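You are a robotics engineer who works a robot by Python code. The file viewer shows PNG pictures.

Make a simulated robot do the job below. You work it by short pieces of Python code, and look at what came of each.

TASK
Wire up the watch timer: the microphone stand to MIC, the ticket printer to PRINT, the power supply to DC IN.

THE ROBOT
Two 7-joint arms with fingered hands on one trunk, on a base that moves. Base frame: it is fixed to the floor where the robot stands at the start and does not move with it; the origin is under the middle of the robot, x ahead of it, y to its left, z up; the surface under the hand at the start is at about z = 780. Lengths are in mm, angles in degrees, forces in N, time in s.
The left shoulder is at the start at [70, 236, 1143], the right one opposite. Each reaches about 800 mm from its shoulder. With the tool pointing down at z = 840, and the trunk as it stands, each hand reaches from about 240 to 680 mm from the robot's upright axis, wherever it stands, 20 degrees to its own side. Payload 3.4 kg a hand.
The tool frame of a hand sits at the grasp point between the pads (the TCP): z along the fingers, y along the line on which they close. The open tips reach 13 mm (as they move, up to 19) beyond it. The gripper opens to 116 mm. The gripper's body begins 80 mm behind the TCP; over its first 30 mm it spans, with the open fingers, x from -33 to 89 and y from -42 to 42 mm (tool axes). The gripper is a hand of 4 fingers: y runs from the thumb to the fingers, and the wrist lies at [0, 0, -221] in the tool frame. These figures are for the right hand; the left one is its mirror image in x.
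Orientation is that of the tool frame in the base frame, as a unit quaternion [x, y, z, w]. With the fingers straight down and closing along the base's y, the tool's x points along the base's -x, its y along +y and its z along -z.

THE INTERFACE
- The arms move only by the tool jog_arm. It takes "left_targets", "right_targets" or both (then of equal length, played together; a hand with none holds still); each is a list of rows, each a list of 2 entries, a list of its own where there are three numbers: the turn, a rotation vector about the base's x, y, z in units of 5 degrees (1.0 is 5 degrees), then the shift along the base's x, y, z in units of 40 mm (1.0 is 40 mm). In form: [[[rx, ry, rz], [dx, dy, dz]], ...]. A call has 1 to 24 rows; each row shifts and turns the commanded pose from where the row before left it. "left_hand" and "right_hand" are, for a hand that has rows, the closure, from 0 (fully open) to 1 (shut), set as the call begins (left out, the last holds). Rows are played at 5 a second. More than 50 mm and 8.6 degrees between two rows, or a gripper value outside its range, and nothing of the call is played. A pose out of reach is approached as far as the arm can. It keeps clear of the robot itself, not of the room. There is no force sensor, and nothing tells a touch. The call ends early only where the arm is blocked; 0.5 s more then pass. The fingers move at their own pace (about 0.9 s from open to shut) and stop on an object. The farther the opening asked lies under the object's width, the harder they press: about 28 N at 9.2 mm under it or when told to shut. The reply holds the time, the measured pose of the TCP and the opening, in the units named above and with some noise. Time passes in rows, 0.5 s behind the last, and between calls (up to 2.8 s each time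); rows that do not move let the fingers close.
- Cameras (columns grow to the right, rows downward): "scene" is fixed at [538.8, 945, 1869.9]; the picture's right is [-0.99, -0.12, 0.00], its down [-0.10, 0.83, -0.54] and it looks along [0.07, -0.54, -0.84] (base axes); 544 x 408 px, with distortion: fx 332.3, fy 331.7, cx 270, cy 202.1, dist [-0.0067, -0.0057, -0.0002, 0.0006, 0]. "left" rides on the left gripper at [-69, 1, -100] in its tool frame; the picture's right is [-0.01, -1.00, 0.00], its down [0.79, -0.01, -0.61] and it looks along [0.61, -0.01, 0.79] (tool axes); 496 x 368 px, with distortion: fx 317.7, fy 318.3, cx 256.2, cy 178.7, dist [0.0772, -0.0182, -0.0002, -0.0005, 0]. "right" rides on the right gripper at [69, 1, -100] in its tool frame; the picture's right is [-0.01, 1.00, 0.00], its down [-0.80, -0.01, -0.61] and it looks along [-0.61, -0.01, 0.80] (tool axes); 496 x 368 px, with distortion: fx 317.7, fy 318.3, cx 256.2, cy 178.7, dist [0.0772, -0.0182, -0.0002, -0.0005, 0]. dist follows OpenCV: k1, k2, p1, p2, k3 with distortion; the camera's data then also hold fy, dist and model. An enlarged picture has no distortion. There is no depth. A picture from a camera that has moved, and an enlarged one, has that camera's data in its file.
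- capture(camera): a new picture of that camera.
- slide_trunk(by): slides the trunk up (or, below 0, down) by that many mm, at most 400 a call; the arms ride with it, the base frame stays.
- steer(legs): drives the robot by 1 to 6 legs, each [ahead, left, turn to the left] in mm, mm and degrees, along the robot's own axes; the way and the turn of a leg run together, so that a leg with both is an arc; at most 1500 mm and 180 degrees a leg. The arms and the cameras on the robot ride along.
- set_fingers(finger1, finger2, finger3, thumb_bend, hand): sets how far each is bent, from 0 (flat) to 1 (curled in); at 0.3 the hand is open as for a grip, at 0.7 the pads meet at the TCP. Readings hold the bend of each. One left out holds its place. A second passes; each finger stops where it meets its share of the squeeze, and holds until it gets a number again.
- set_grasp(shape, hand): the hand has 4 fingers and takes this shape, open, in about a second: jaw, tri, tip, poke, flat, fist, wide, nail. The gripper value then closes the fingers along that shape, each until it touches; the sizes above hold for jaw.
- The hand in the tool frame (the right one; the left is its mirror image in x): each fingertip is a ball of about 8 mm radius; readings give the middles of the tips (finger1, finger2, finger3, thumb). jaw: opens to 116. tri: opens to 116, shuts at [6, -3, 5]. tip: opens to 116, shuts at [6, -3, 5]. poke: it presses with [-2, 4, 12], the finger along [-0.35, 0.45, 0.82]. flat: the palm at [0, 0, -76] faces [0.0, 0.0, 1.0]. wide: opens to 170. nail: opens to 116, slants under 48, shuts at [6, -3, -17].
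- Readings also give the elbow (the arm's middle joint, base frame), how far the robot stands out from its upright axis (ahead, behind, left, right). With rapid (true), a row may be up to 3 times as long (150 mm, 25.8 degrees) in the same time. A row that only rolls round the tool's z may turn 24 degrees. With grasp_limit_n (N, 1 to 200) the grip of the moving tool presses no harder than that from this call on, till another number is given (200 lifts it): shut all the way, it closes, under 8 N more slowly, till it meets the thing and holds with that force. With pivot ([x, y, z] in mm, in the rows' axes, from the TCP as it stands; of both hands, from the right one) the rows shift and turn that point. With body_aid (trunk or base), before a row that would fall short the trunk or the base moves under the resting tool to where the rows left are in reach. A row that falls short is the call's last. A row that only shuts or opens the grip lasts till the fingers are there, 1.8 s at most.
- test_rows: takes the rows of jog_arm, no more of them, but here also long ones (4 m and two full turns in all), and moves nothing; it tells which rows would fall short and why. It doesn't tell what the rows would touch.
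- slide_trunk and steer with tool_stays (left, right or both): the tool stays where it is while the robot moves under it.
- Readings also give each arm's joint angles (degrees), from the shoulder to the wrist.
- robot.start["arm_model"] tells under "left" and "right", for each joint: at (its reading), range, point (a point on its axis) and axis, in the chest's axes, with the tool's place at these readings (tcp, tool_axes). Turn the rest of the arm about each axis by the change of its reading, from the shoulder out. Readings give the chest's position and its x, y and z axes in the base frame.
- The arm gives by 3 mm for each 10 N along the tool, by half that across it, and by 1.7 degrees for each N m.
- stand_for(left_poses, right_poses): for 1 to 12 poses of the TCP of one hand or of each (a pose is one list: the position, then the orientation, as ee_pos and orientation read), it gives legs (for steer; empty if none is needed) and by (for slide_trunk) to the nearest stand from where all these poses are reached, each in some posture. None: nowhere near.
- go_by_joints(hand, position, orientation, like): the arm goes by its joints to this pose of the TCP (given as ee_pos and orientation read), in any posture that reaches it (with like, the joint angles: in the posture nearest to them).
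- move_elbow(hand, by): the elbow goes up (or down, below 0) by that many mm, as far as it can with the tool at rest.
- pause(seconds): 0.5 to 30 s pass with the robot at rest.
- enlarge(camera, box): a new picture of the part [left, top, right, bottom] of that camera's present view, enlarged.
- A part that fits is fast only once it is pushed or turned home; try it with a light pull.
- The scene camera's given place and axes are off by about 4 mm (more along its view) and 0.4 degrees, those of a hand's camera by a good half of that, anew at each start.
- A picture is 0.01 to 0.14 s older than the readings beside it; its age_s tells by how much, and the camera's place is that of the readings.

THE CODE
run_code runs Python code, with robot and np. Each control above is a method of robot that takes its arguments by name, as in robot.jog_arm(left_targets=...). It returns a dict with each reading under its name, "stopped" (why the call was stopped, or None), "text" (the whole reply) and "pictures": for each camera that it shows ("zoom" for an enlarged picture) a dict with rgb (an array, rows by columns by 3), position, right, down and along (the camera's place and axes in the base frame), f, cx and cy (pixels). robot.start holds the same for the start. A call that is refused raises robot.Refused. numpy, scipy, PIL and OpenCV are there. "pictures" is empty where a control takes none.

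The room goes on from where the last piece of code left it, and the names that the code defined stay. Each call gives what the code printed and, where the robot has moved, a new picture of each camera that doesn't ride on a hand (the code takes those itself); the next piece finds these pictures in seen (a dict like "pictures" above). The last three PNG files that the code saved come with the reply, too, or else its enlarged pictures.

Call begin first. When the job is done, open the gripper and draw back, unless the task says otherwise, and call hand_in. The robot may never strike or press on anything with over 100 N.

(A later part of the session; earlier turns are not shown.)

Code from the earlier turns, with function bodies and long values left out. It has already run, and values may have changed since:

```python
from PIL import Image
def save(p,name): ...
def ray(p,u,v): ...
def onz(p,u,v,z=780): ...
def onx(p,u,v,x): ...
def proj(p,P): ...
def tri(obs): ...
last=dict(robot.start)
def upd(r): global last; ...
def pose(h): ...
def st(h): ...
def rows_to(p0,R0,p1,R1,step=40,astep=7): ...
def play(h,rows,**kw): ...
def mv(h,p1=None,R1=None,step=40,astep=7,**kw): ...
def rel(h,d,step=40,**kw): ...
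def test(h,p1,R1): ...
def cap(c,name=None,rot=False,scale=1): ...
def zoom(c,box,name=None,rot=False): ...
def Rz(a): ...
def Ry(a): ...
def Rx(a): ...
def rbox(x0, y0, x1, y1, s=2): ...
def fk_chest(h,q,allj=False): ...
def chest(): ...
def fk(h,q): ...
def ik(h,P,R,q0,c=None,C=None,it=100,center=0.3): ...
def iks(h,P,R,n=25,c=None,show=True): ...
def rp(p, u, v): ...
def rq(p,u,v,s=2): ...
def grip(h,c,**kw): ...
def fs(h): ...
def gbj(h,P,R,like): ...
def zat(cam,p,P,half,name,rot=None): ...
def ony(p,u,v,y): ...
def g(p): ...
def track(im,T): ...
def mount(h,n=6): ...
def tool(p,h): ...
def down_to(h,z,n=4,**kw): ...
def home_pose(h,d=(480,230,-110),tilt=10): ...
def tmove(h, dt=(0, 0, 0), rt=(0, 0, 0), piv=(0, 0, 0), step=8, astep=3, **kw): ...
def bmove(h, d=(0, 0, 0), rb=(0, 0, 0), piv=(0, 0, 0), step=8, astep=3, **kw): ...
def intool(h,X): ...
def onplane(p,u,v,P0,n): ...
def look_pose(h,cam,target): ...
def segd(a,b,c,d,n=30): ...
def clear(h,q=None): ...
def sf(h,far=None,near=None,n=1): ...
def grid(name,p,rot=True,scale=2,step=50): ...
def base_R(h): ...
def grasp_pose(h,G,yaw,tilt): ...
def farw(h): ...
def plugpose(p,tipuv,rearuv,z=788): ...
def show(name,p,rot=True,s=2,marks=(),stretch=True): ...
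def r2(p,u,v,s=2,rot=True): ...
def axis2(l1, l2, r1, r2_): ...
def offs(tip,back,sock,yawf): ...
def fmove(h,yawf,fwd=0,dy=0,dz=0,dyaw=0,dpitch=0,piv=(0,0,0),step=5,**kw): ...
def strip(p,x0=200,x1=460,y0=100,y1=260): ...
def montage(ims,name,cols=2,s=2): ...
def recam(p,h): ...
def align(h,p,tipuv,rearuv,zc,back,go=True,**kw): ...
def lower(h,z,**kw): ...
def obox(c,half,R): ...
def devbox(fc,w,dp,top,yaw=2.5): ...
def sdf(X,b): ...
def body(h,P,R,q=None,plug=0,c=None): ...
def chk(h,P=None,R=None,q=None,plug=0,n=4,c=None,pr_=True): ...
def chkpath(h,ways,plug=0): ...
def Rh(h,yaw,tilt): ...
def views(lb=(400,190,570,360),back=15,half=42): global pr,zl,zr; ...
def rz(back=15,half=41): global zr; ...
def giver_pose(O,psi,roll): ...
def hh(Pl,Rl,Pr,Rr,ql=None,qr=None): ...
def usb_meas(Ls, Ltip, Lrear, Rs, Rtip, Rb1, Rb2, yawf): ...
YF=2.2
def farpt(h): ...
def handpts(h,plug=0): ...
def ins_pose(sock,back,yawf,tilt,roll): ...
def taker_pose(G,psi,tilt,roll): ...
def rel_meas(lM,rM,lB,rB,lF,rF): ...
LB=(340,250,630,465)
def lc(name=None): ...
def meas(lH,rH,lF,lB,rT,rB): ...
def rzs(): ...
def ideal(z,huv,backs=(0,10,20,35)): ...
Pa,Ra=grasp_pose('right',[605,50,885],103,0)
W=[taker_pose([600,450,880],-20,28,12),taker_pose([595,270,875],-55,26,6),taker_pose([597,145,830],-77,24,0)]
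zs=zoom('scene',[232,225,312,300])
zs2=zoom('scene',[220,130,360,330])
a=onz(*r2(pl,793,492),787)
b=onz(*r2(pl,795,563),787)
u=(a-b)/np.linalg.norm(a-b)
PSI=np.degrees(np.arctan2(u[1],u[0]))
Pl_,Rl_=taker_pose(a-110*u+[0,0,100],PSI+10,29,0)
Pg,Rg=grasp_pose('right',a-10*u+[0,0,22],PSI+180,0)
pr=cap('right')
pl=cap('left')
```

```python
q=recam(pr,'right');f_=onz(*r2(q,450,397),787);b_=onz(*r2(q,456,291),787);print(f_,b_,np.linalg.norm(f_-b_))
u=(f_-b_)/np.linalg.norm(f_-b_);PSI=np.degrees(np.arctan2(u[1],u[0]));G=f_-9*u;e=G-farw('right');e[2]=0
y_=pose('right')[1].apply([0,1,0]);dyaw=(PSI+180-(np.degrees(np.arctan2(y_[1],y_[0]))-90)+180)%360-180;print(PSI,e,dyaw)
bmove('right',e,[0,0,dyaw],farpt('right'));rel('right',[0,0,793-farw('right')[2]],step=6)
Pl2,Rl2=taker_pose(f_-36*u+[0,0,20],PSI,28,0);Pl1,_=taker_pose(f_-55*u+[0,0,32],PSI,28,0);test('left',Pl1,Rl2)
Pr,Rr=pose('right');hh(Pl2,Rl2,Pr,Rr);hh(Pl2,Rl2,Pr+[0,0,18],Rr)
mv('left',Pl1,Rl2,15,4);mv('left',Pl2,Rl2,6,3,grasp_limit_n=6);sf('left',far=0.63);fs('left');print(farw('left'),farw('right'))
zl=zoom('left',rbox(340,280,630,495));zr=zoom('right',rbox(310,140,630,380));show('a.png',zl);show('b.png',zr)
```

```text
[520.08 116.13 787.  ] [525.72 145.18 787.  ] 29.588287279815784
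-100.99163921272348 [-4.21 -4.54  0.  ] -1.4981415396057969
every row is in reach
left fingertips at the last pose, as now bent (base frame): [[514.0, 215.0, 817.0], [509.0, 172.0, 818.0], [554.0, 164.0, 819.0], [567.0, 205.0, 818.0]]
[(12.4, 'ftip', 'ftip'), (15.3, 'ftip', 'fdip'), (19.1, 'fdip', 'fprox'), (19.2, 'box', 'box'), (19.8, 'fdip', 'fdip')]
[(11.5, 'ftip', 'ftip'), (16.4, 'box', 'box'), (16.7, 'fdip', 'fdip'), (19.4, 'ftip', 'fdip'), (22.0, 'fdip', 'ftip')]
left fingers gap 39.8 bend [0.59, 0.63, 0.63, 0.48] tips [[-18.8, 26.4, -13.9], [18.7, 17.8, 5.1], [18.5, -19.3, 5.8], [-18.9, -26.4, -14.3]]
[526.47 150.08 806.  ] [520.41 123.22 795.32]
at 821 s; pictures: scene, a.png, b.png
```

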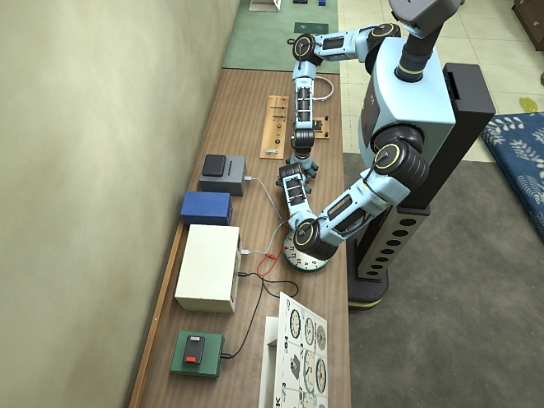

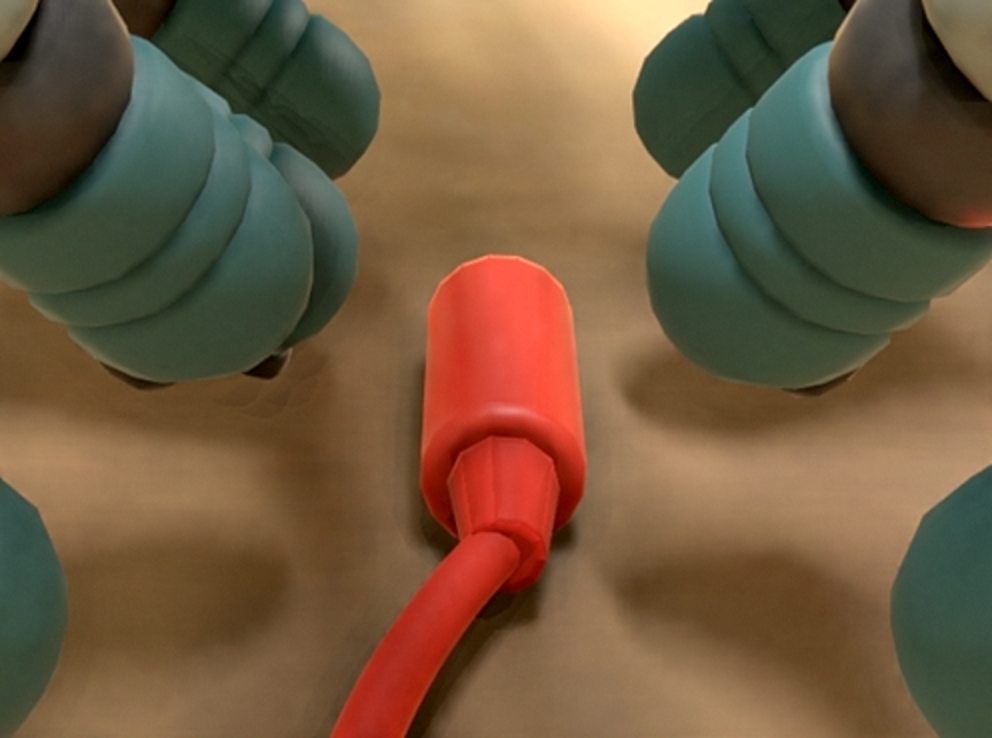

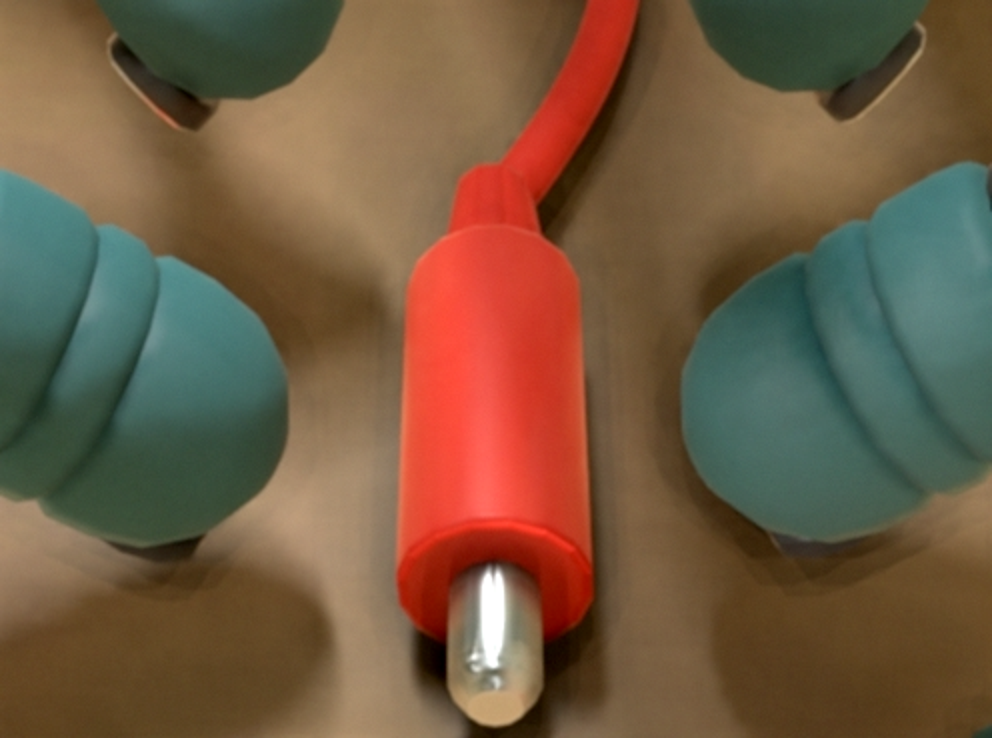

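```python
RB=(310,140,630,380)
def redv():
    z=zoom('right',rbox(*RB));a=np.asarray(z['rgb']).astype(float)[::-1,::-1]
    m=((a[...,0]>1.9*a[...,1])&(a[...,0]>70)).astype(float);m[:60]=0
    w=m.sum(1);rows=np.where(w>70)[0];return (np.arange(len(w))[rows]*w[rows]).sum()/w[rows].sum(),rows.max()
def touch(z0=790.5,n=6):
    rel('right',[0,0,z0-farw('right')[2]],step=4);v0=redv();print(round(farw('right')[2],1),v0)
    for k in range(n):
        rel('right',[0,0,-1],step=3);v=redv();print(round(farw('right')[2],1),v,round((v0[0]-v[0])/6,2),[t[2] for t in last['right_fingertips']])
        if k>0 and v0[0]-v[0]<2.0 and farw('right')[2]<790:break
        v0=v
touch(790.5,3)
```

```text
791.0 (np.float64(180.36627423822713), np.int64(257))
790.3 (np.float64(177.22661674608577), np.int64(255)) 0.52 [-17.2, -17.7, -17.9, -17.6]
789.9 (np.float64(175.08125339120997), np.int64(253)) 0.36 [-17.2, -17.7, -17.9, -17.6]
788.8 (np.float64(170.2981864761006), np.int64(248)) 0.8 [-17.8, -18.0, -17.9, -18.4]
at 824 s; pictures: scene, 1179_zoom.png, 1181_zoom.png, 1183_zoom.png
```

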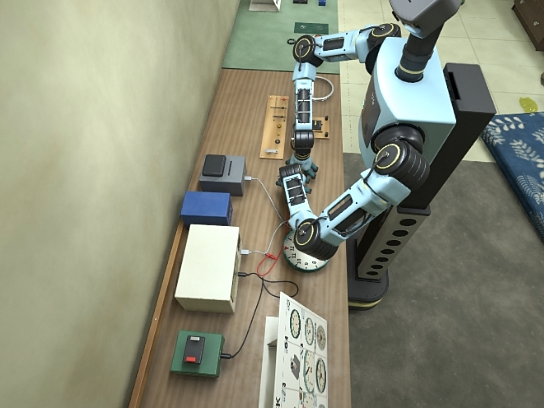

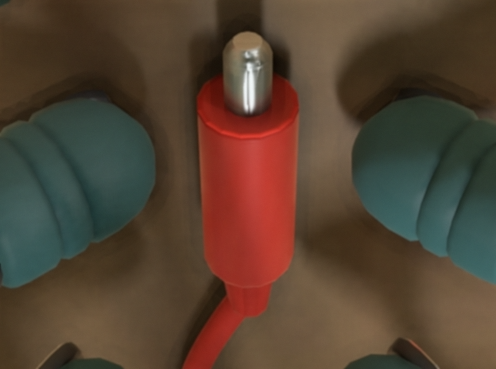

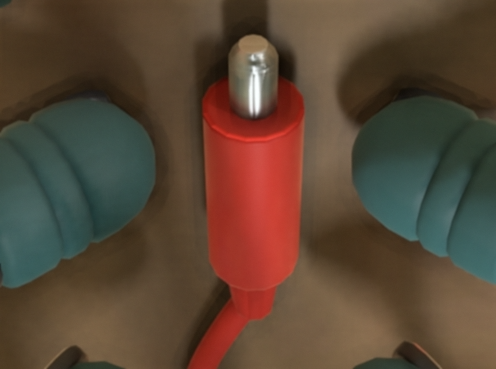

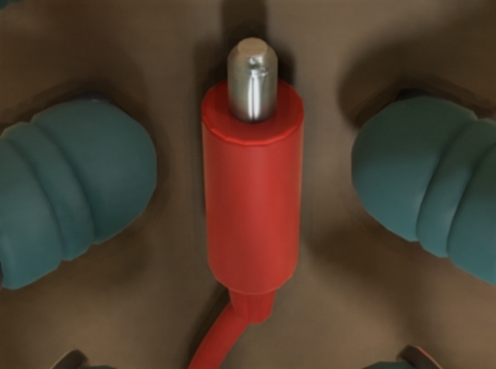

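```python
grip('right',1.0,grasp_limit_n=3.5);fs('right')
rel('right',[0,0,23],step=7);fs('right');print(farw('left'),farw('right'),last['time_s'])
RB2=(310,70,630,340)
zl=zoom('left',rbox(*LB));zr=zoom('right',rbox(*RB2));show('a.png',zl);show('b.png',zr)
```

```text
right nail gap 7.5 bend [0.73, 0.73, 0.72, 0.48] tips [[19.0, 11.4, -18.9], [-18.7, 11.6, -18.5], [-19.4, -12.1, -17.9], [18.9, -11.0, -17.5]]
right nail gap 1.5 bend [0.76, 0.73, 0.73, 0.54] tips [[18.6, 7.2, -18.1], [-19.5, 10.6, -18.2], [-19.4, -12.1, -17.9], [18.9, -6.1, -18.0]]
[526.47 150.08 806.1 ] [520.01 122.52 809.92] 826.2
at 826 s; pictures: scene, a.png, b.png
```

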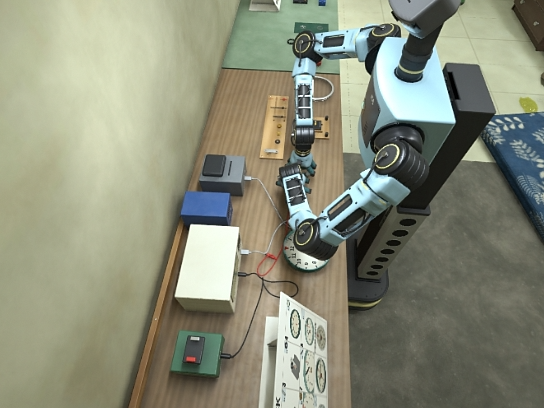

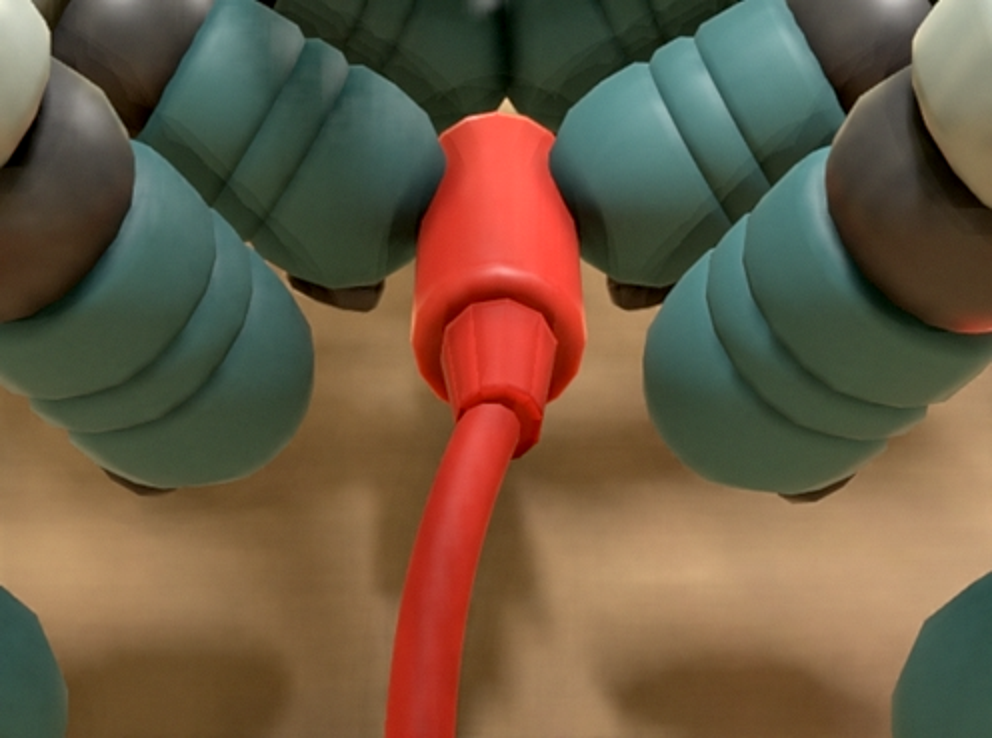

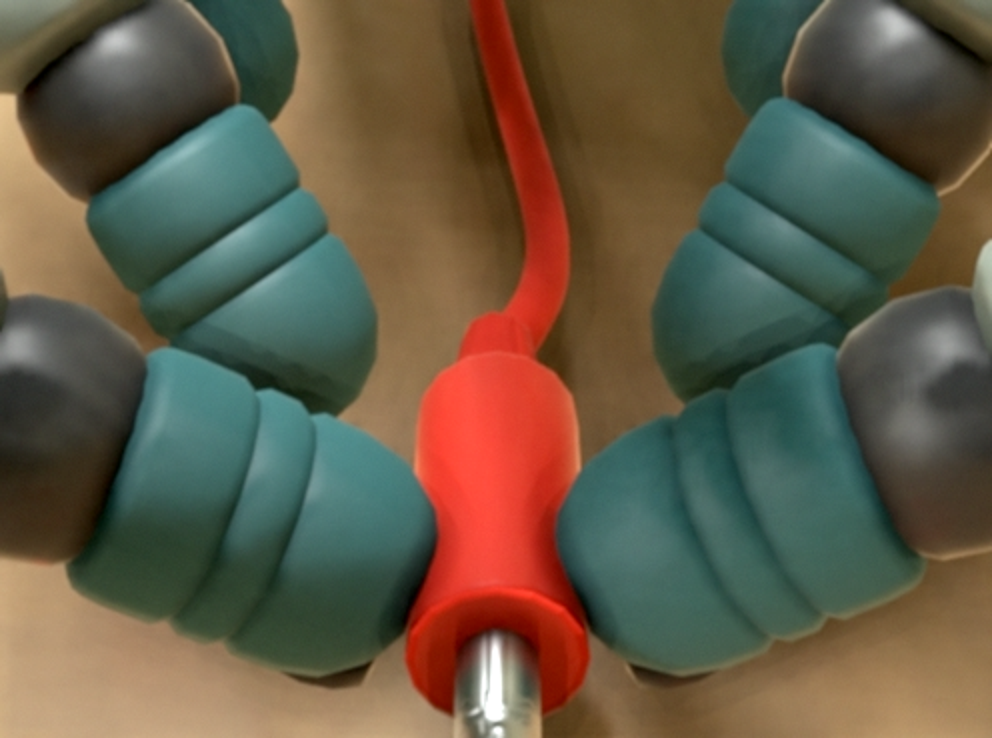

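```python
M,B,F,d,e=rel_meas((478.5,367),(515,325),(499,343),(498,408),(497,183),(498,655))
```

```text
M [527.5  151.95 805.92] [1.15, 1.15] B [524.62 144.18 804.26] [1.19, 1.19] F [519.3  116.62 806.22] [1.26, 1.26] len 28.1 yaw -100.9 pitch 4.0
M is -8.0 ahead of rear; axis - M (base) [-1.36  0.11 -2.22] tool [-0.91  1.36  2.03]
at 826 s; pictures: none, as the robot has not moved
```

```python
rel('right',[0,0,2.3],step=4)
rel('left',list(np.array([-1.36,0.11,0])+1.2*np.array([d[0],d[1],0])),step=4,grasp_limit_n=6)
zl=zoom('left',rbox(*LB));zr=zoom('right',rbox(*RB2));show('a.png',zl);show('b.png',zr);fs('right')
```

```text
right nail gap 1.5 bend [0.76, 0.73, 0.73, 0.54] tips [[18.6, 7.2, -18.1], [-19.5, 10.6, -18.2], [-19.4, -12.1, -17.9], [18.9, -6.1, -18.0]]
at 828 s; pictures: scene, a.png, b.png
```

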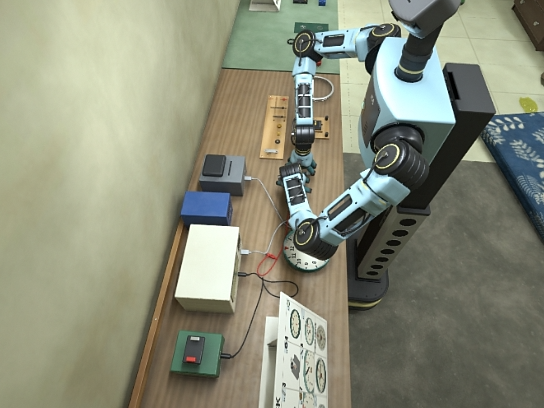

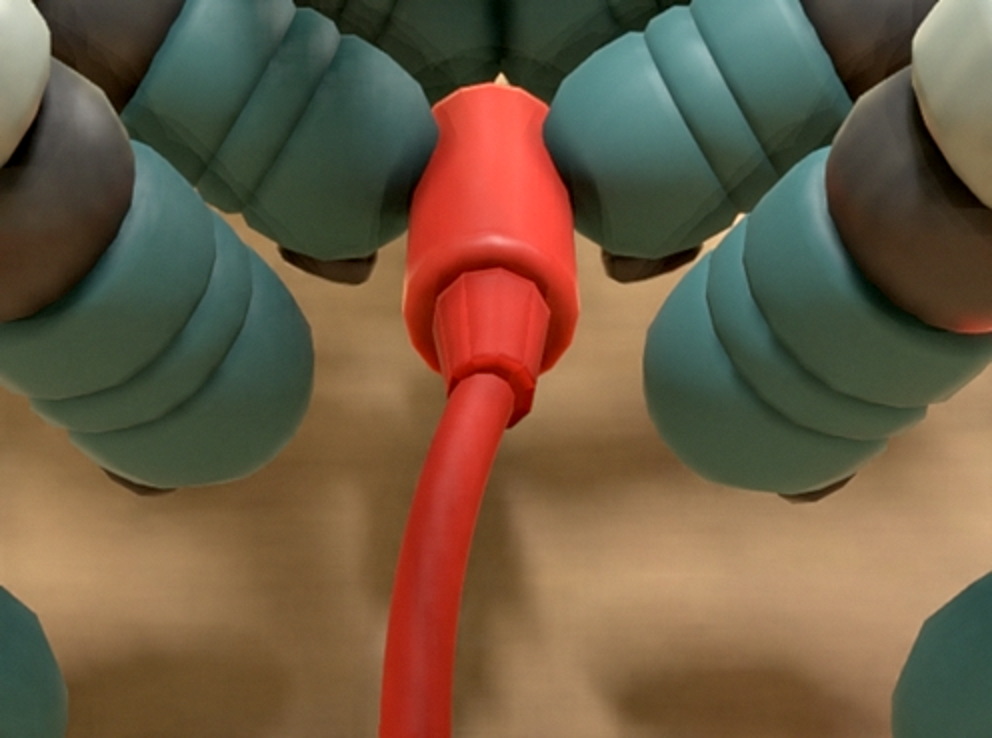

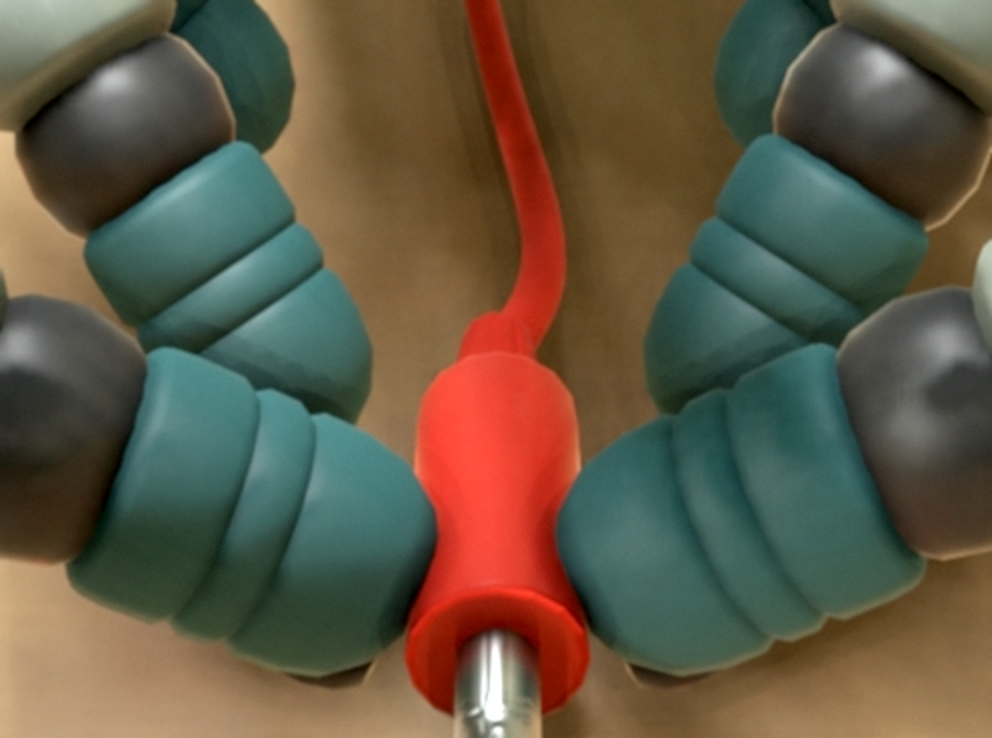

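```python
M,B,F,d,e=rel_meas((478.5,367),(508,362),(491.5,312),(498,408),(490,153),(498,655))
rel('left',list(np.array([e[0],e[1],0])+0.5*np.array([d[0],d[1],0])),step=4,grasp_limit_n=7)
sf('left',far=0.73);upd(robot.pause(seconds=0.8));fs('left');fs('right')
zl=zoom('left',rbox(*LB));zr=zoom('right',rbox(*RB2));show('a.png',zl);show('b.png',zr)
```

```text
M [526.08 149.76 805.62] [1.59, 1.59] B [523.98 143.09 806.63] [1.58, 1.58] F [518.71 115.51 808.75] [1.65, 1.65] len 28.2 yaw -100.8 pitch 4.3
M is -7.0 ahead of rear; axis - M (base) [-0.79  0.19  0.48] tool [ 0.19  0.81 -0.44]
left fingers gap 39.8 bend [0.59, 0.7, 0.69, 0.48] tips [[-18.8, 26.4, -13.9], [18.8, 8.8, 3.7], [19.0, -9.4, 4.3], [-18.9, -26.4, -14.3]]
right nail gap 1.5 bend [0.76, 0.73, 0.73, 0.54] tips [[18.6, 7.2, -18.1], [-19.5, 10.6, -18.2], [-19.4, -12.1, -17.9], [18.9, -6.1, -18.0]]
at 830 s; pictures: scene, a.png, b.png
```

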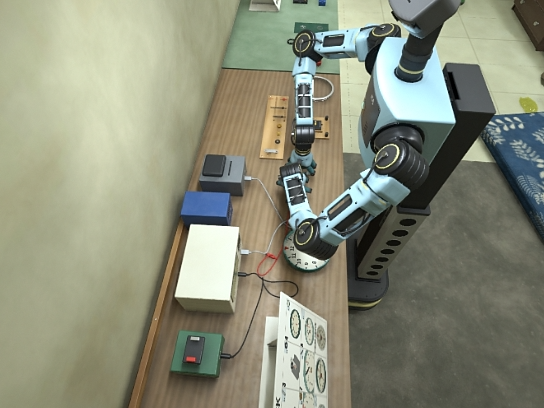

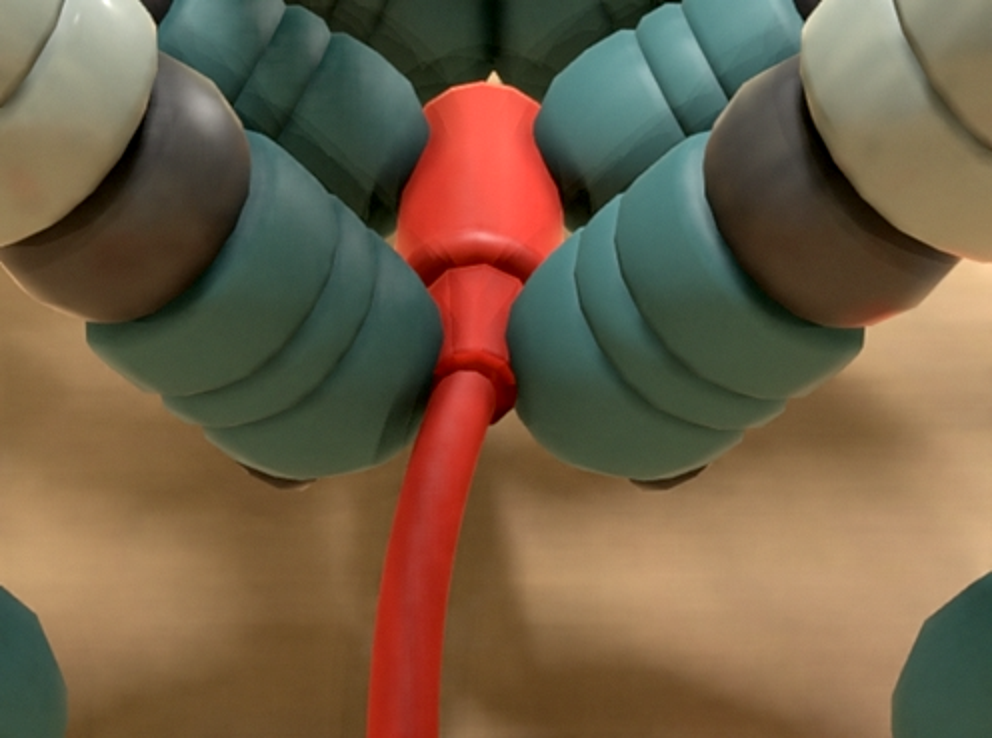

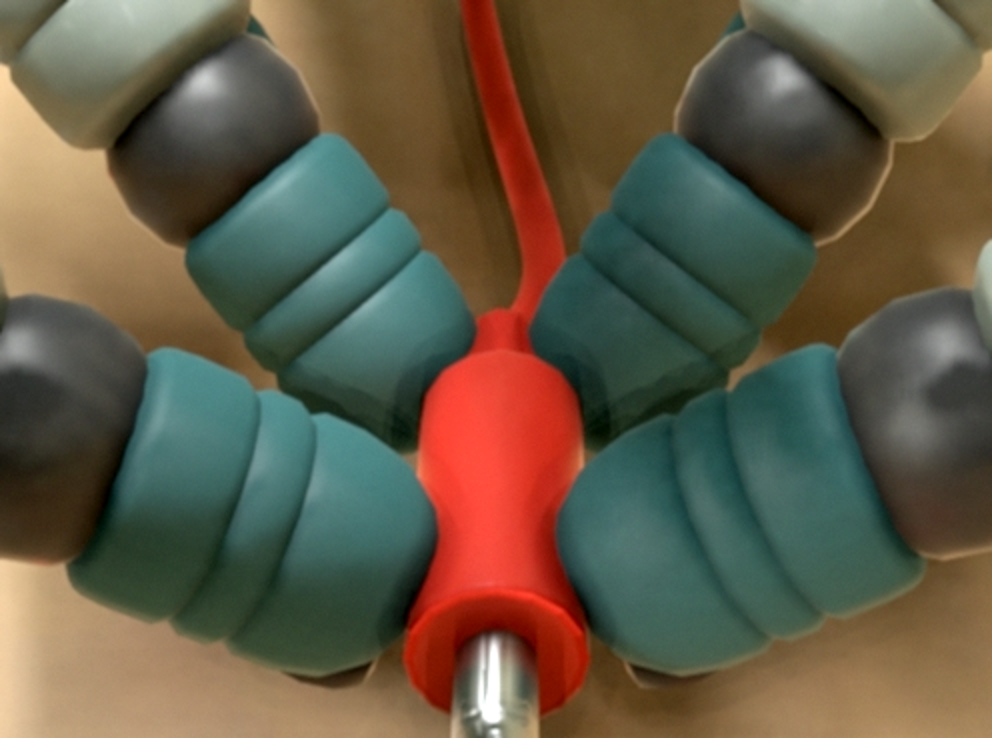

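```python
grip('right',0.72);i0=lc();fs('left')
upd(robot.pause(seconds=4));i1=lc();fs('left')
Image.fromarray(np.hstack([i0,i1]).astype(np.uint8)).save('a.png');zr=zoom('right',rbox(*RB2));show('b.png',zr)
```

```text
left fingers gap 39.8 bend [0.59, 0.7, 0.69, 0.48] tips [[-18.8, 26.4, -13.9], [18.8, 8.8, 3.7], [19.0, -9.4, 4.3], [-18.9, -26.4, -14.3]]
left fingers gap 39.8 bend [0.59, 0.7, 0.69, 0.48] tips [[-18.8, 26.4, -13.9], [18.8, 8.8, 3.7], [19.0, -9.4, 4.3], [-18.9, -26.4, -14.3]]
at 835 s; pictures: scene, a.png, b.png
```

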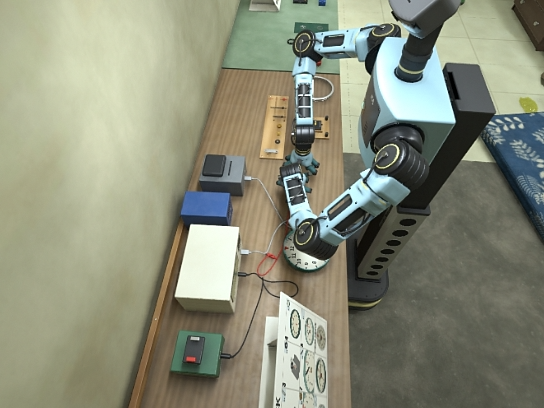

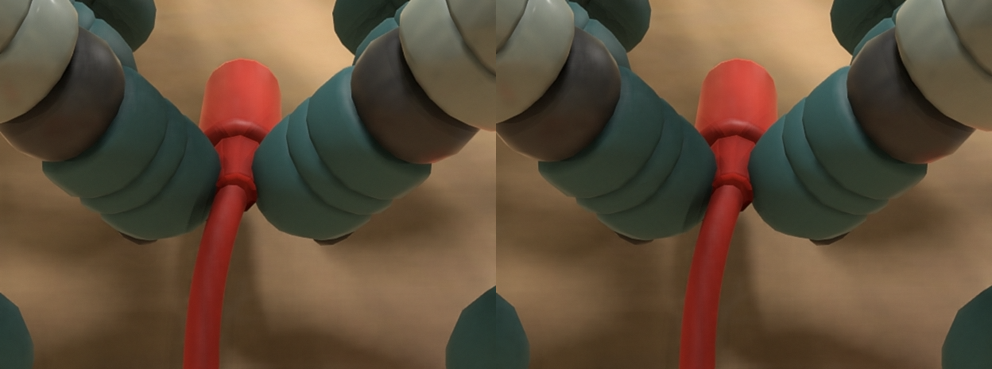

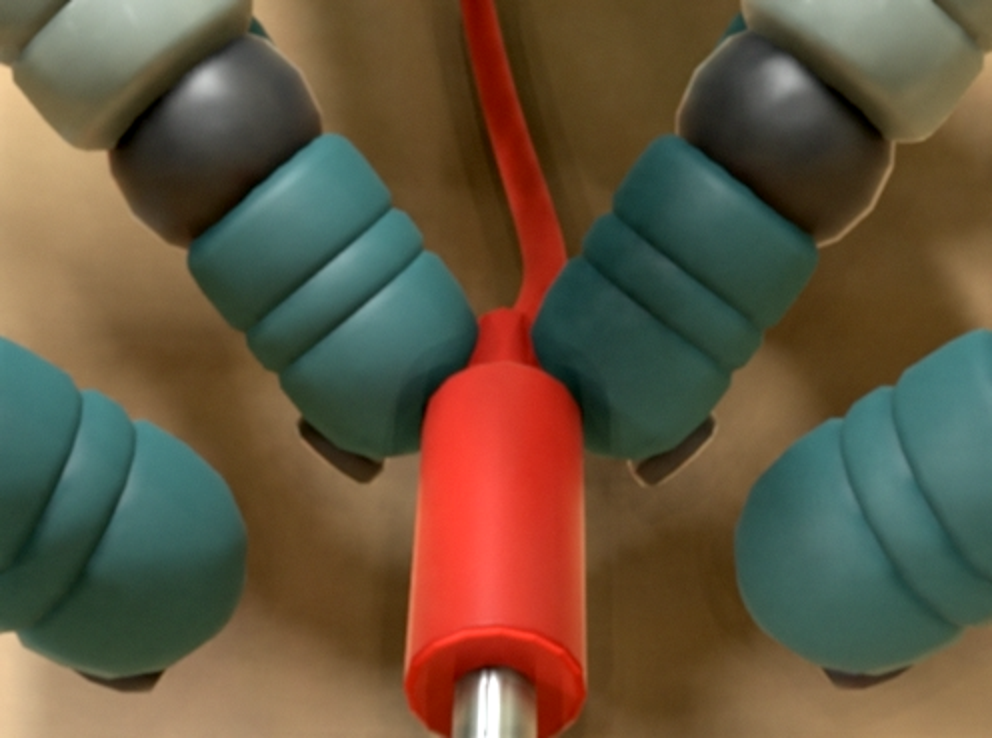

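```python
rel('right',[-4,-25,14],step=8)
Pk,Rk=grasp_pose('right',[520,-130,980],80,0);test('right',Pk,Rk)
rel('right',[0,-20,60],step=20);mv('right',Pk,Rk,30,6)
P,R=taker_pose([555,110,865],-92,28,0);test('left',P,R);mv('left',P,R,8,3);i0=lc();fs('left')
upd(robot.steer(legs=[[-25,-150,0]]));print(last['stopped'],last['robot x, y, heading'],farw('left'));i1=lc()
rel('left',[555-farw('left')[0],0,0],step=8)
Image.fromarray(np.hstack([i0,i1]).astype(np.uint8)).save('a.png');zs2=zoom('scene',[220,110,360,310]);show('b.png',zs2,rot=False)
```

```text
every row is in reach
right fingertips at the last pose, as now bent (base frame): [[490.0, -162.0, 980.0], [496.0, -125.0, 981.0], [544.0, -133.0, 981.0], [537.0, -170.0, 981.0]]
every row is in reach
left fingertips at the last pose, as now bent (base frame): [[529.0, 154.0, 864.0], [545.0, 112.0, 866.0], [564.0, 111.0, 866.0], [583.0, 152.0, 864.0]]
left fingers gap 39.8 bend [0.59, 0.7, 0.69, 0.48] tips [[-18.8, 26.4, -13.9], [18.8, 8.8, 3.7], [19.0, -9.4, 4.3], [-18.9, -26.4, -14.3]]
None [205.9, 61.6, -0.0] [531.37 -36.17 863.04]
at 847 s; pictures: scene, a.png, b.png
```

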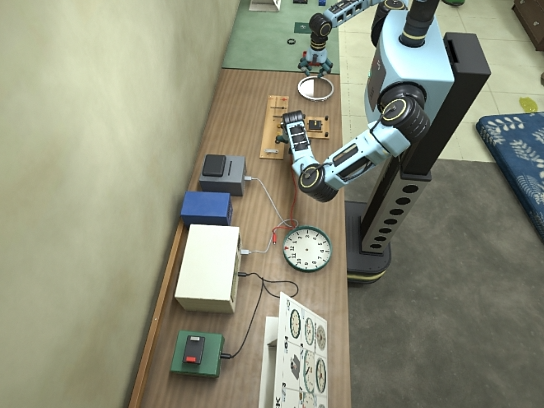

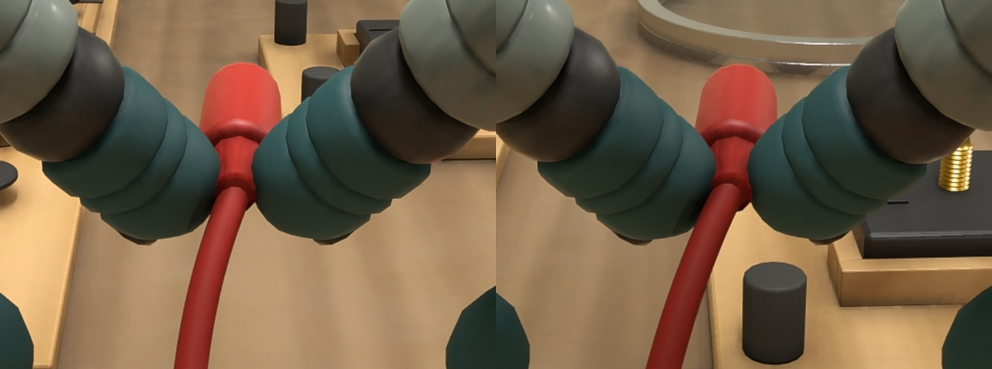

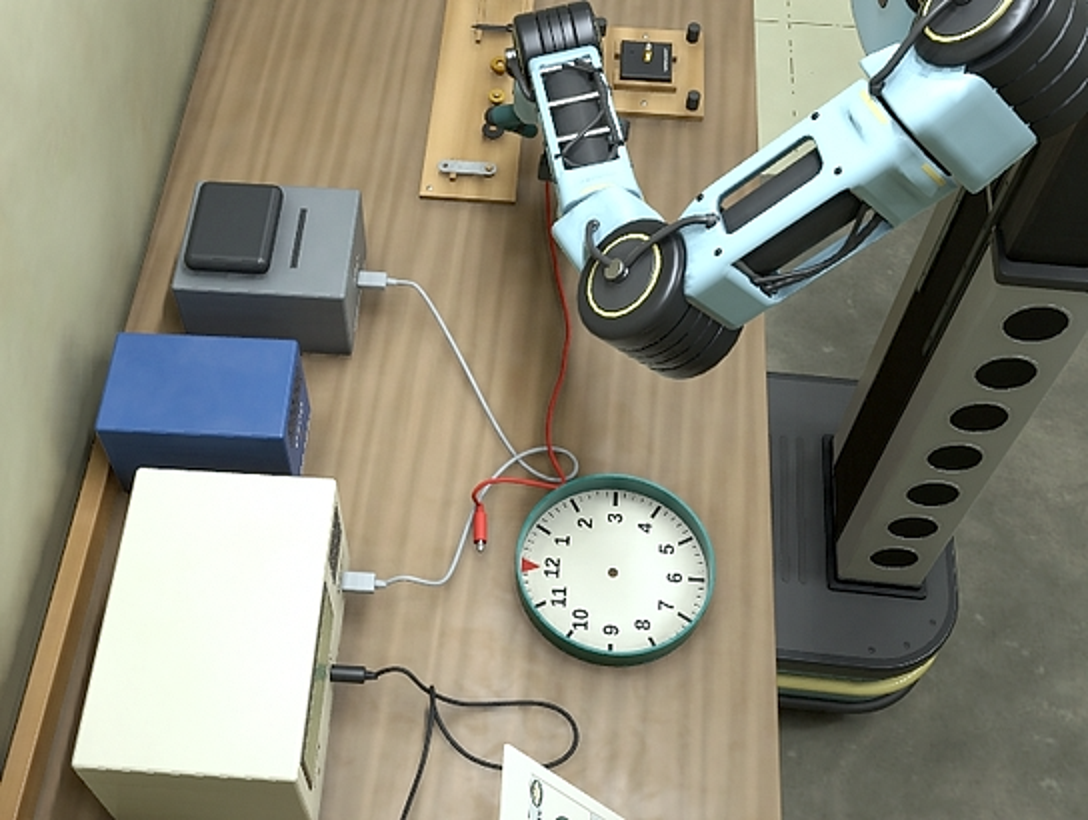

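```python
upd(robot.steer(legs=[[0,-75,0]]));print(last['stopped'],last['robot x, y, heading'],farw('left'));i0=lc()
zs1=zoom('scene',[240,180,330,260]);show('c.png',zs1,rot=False,s=1)
upd(robot.steer(legs=[[0,-75,0]]));print(last['stopped'],last['robot x, y, heading'],farw('left'));i1=lc()
Image.fromarray(np.hstack([i0,i1]).astype(np.uint8)).save('a.png');zs2=zoom('scene',[220,110,360,310]);show('b.png',zs2,rot=False)
```

```text
None [207.2, -13.0, -0.3] [ 554.27 -111.97  864.94]
None [206.3, -88.7, -0.1] [ 553.67 -186.98  863.99]
at 851 s; pictures: scene, c.png, a.png, b.png
```

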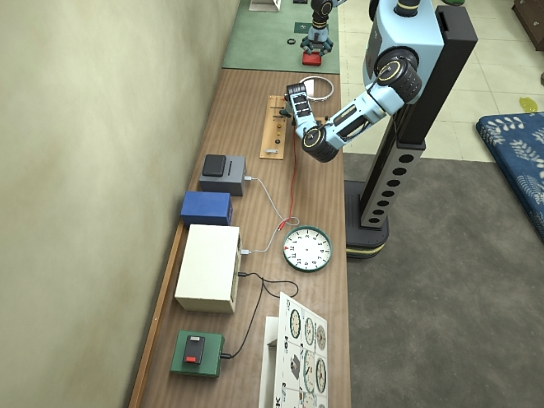

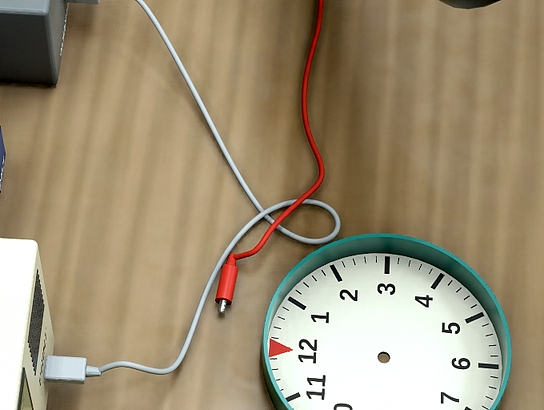

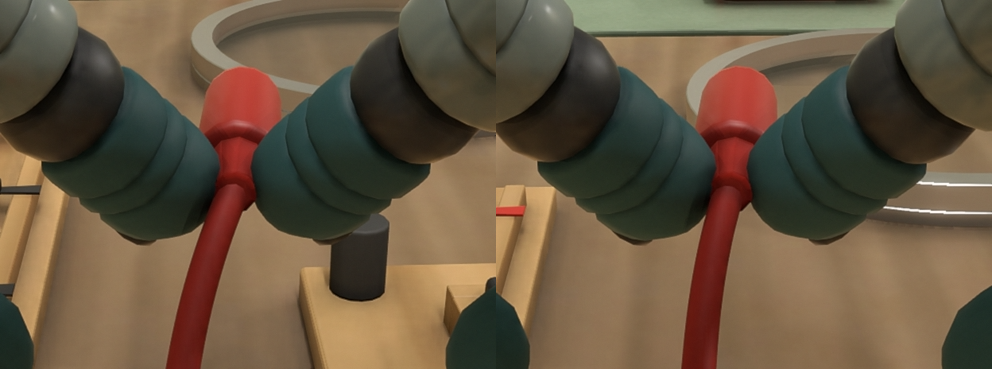

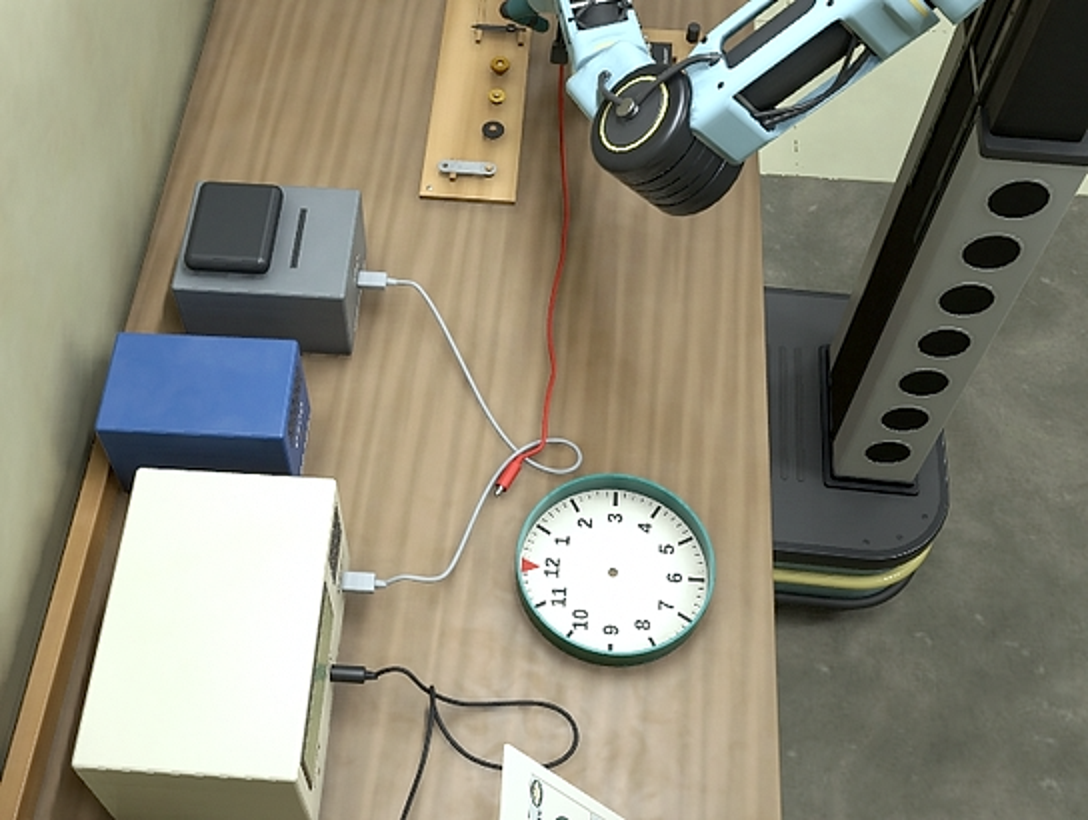

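```python
P,R=pose('left');test('left',P+[0,-160,0],R)
rel('left',[0,-50,5],step=8);i0=lc()
zs1=zoom('scene',[250,180,330,240]);a0=np.asarray(zs1['rgb'])
rel('left',[0,-50,0],step=8);i1=lc();print(farw('left'))
zs1=zoom('scene',[250,180,330,240]);a1=np.asarray(zs1['rgb'])
Image.fromarray(np.hstack([i0,i1]).astype(np.uint8)).save('a.png');Image.fromarray(np.hstack([a0,a1]).astype(np.uint8)).save('b.png')
```

```text
every row is in reach
left fingertips at the last pose, as now bent (base frame): [[529.0, -304.0, 864.0], [545.0, -346.0, 866.0], [564.0, -347.0, 865.0], [583.0, -306.0, 864.0]]
[ 553.77 -287.78  869.69]
at 855 s; pictures: scene, a.png, b.png
```

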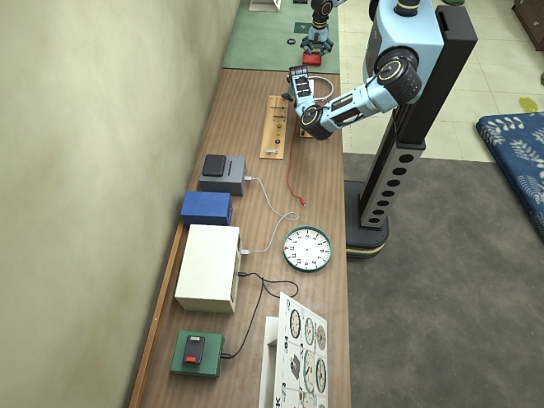

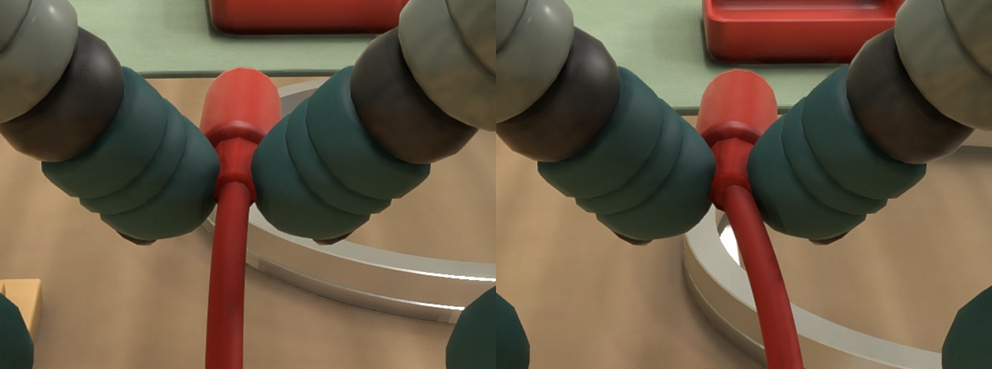

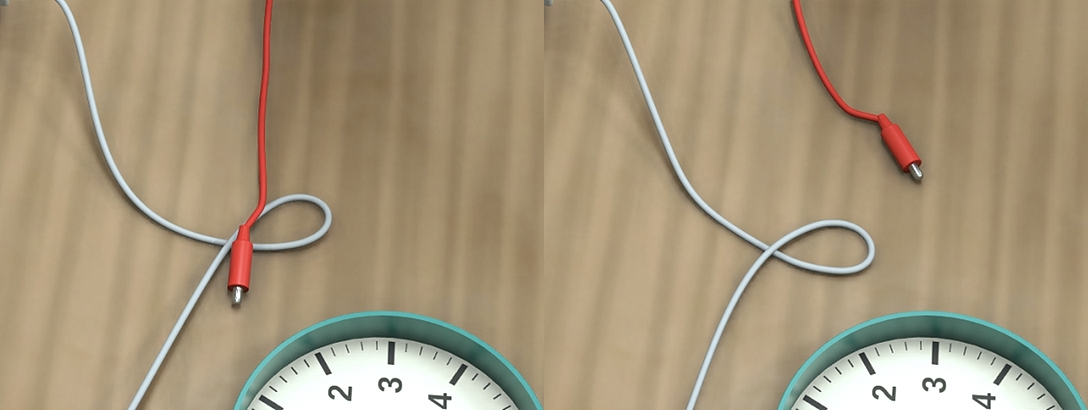

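```python
P,R=pose('left');test('left',P+[0,100,150],R)
rel('left',[0,45,60],step=8);rel('left',[0,55,45],step=8);i0=lc()
upd(robot.steer(legs=[[0,70,0]]));rel('left',[-3,0,50],step=8)
upd(robot.steer(legs=[[10,130,0]]));print(last['stopped'],last['robot x, y, heading'],farw('left'));i1=lc();st('left');st('right')
Image.fromarray(np.hstack([i0,i1]).astype(np.uint8)).save('a.png');zs2=zoom('scene',[220,90,360,290]);show('b.png',zs2,rot=False)
```

```text
every row is in reach
left fingertips at the last pose, as now bent (base frame): [[529.0, -143.0, 1018.0], [545.0, -186.0, 1021.0], [564.0, -187.0, 1020.0], [583.0, -146.0, 1019.0]]
None [217.0, 110.7, -0.1] [ 561.37    9.62 1022.89]
left t 865.7 pos [ 562.2   28.6 1018.2] x [-0.04 -0.88  0.47] y [-1.    0.04 -0.  ] z [-0.02 -0.47 -0.88] gap 39.8 
  J [55.8, 22.1, -72.0, 115.5, 66.1, -78.2, -97.9] elbow [509.9, 426.4, 1141.3] base [217.0, 110.7, -0.1] chestz 1285.8
right t 865.7 pos [ 503.6 -250.6  962.4] x [-0.18 -0.98 -0.  ] y [-0.98  0.18 -0.  ] z [ 0.  0. -1.] gap 32.0 
  J [92.1, 103.4, -114.8, 136.6, 72.6, -74.8, -134.3] elbow [246.9, -395.7, 1273.9] base [217.0, 110.7, -0.1] chestz 1285.8
at 866 s; pictures: scene, a.png, b.png
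```

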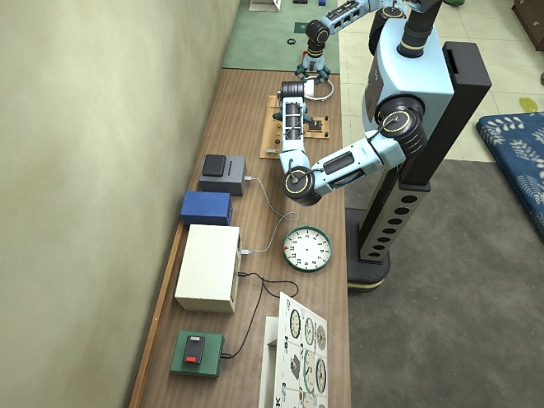

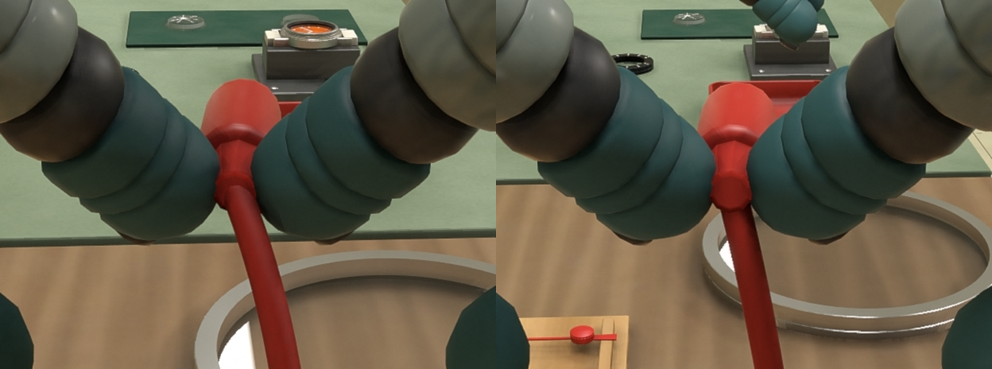

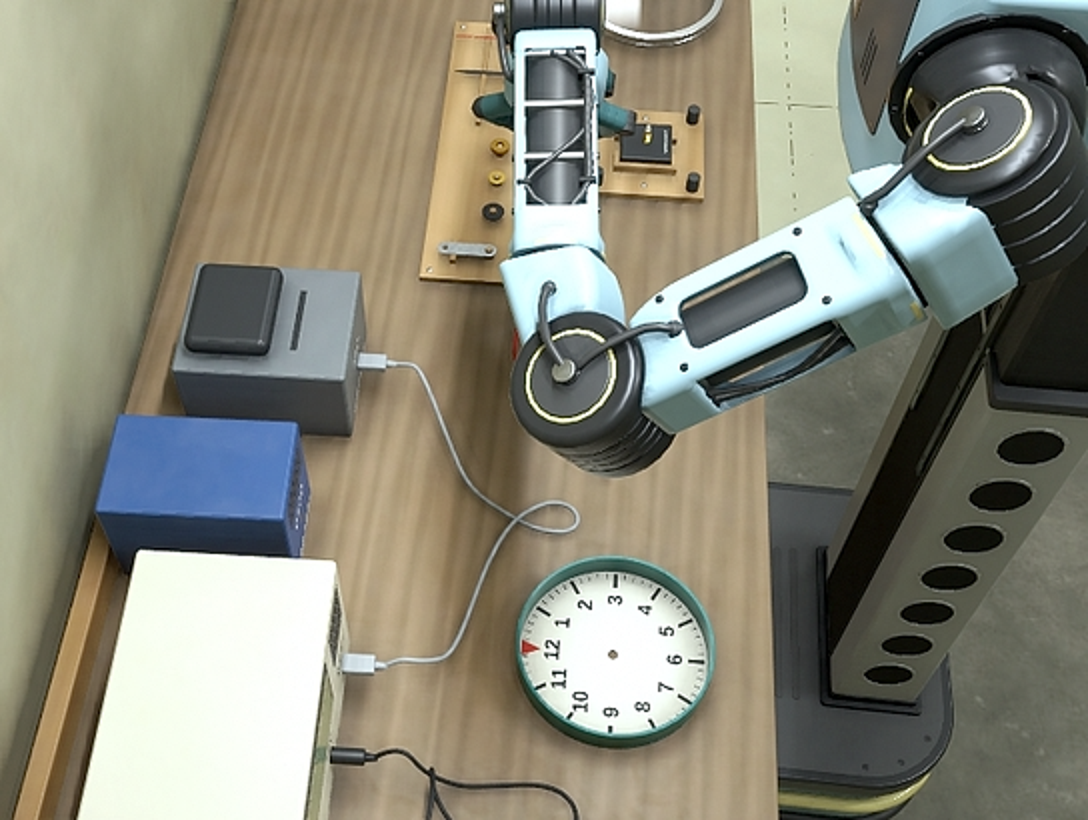

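```python
PS=np.array([762,353,820.])
W=[taker_pose([585,160,985],-65,28,0),taker_pose([640,290,915],-20,29,0),ins_pose(PS+[0,0,12],70,YF,30,0)]
chkpath('left',[pose('left')]+W,plug=46);ims=[]
for P,R in W:
    mv('left',P,R,11,3.5);print(last['stopped'],np.round(farw('left')),last['left_fingertips'][1:3]);ims.append(lc())
st('left');Image.fromarray(np.hstack(ims).astype(np.uint8)).save('c.png')
pl=cap('left');show('a.png',pl,marks=[PS]);zs2=zoom('scene',[220,110,360,290]);show('b.png',zs2,rot=False)
for cam in ([-150,-270,75],[-140,-250,70],[-160,-230,65]):
    Pv,Rv=look_pose('right',PS+cam,PS+[-25,0,0]);print(cam,np.round(Pv),end=' ');chk('right',Pv,Rv,n=3);hh(*ins_pose(PS,70,YF,30,0),Pv,Rv)
```

```text
[577. 177. 980.] [(148, 'printer', 'npip'), (153, 'printer', 'ndip'), (155, 'printer', 'fdip'), (156, 'printer', 'ftip')]
[622. 296. 910.] [(74, 'printer', 'plug'), (95, 'printer', 'ftip'), (98, 'psu', 'plug'), (104, 'timer', 'npip')]
[673. 350. 827.] [(29, 'psu', 'plug'), (44, 'timer', 'fpip'), (46, 'clock', 'cam'), (59, 'timer', 'fprox')]
None [585. 162. 987.] [[18.8, 8.8, 3.7], [19.0, -9.4, 4.3]]
None [639. 289. 912.] [[18.8, 8.8, 3.7], [19.0, -9.4, 4.3]]
None [692. 351. 834.] [[18.8, 8.8, 3.7], [19.5, -10.6, 4.4]]
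left t 875.4 pos [673.4 350.4 829. ] x [0.87 0.03 0.5 ] y [ 0.03 -1.    0.01] z [ 0.5   0.01 -0.87] gap 39.8 
  J [22.1, 55.1, -61.6, 109.4, 18.2, -57.2, -24.6] elbow [367.1, 556.7, 1126.4] base [217.0, 110.7, -0.1] chestz 1285.6
[-150, -270, 75] [662. 188. 859.] [(14, 'printer', 'fpip'), (24, 'printer', 'npip'), (32, 'printer', 'fdip')]
[(76.3, 'npip', 'fdip'), (77.1, 'npip', 'ftip'), (79.6, 'npip', 'fpip'), (85.4, 'nprox', 'fpip'), (86.4, 'nprox', 'fdip')]
[-140, -250, 70] [671. 208. 854.] [(2, 'printer', 'fpip'), (13, 'printer', 'npip'), (21, 'printer', 'fdip')]
[(56.4, 'npip', 'fdip'), (58.8, 'npip', 'fpip'), (59.4, 'npip', 'ftip'), (63.7, 'nprox', 'fpip'), (65.7, 'fpip', 'ftip')]
[-160, -230, 65] [662. 223. 850.] [(13, 'printer', 'fpip'), (29, 'printer', 'npip'), (32, 'printer', 'fdip')]
[(40.5, 'npip', 'fdip'), (42.3, 'npip', 'ftip'), (45.7, 'npip', 'fpip'), (46.4, 'nprox', 'fpip'), (47.7, 'palm', 'fpip')]
at 875 s; pictures: scene, c.png, a.png, b.png
```

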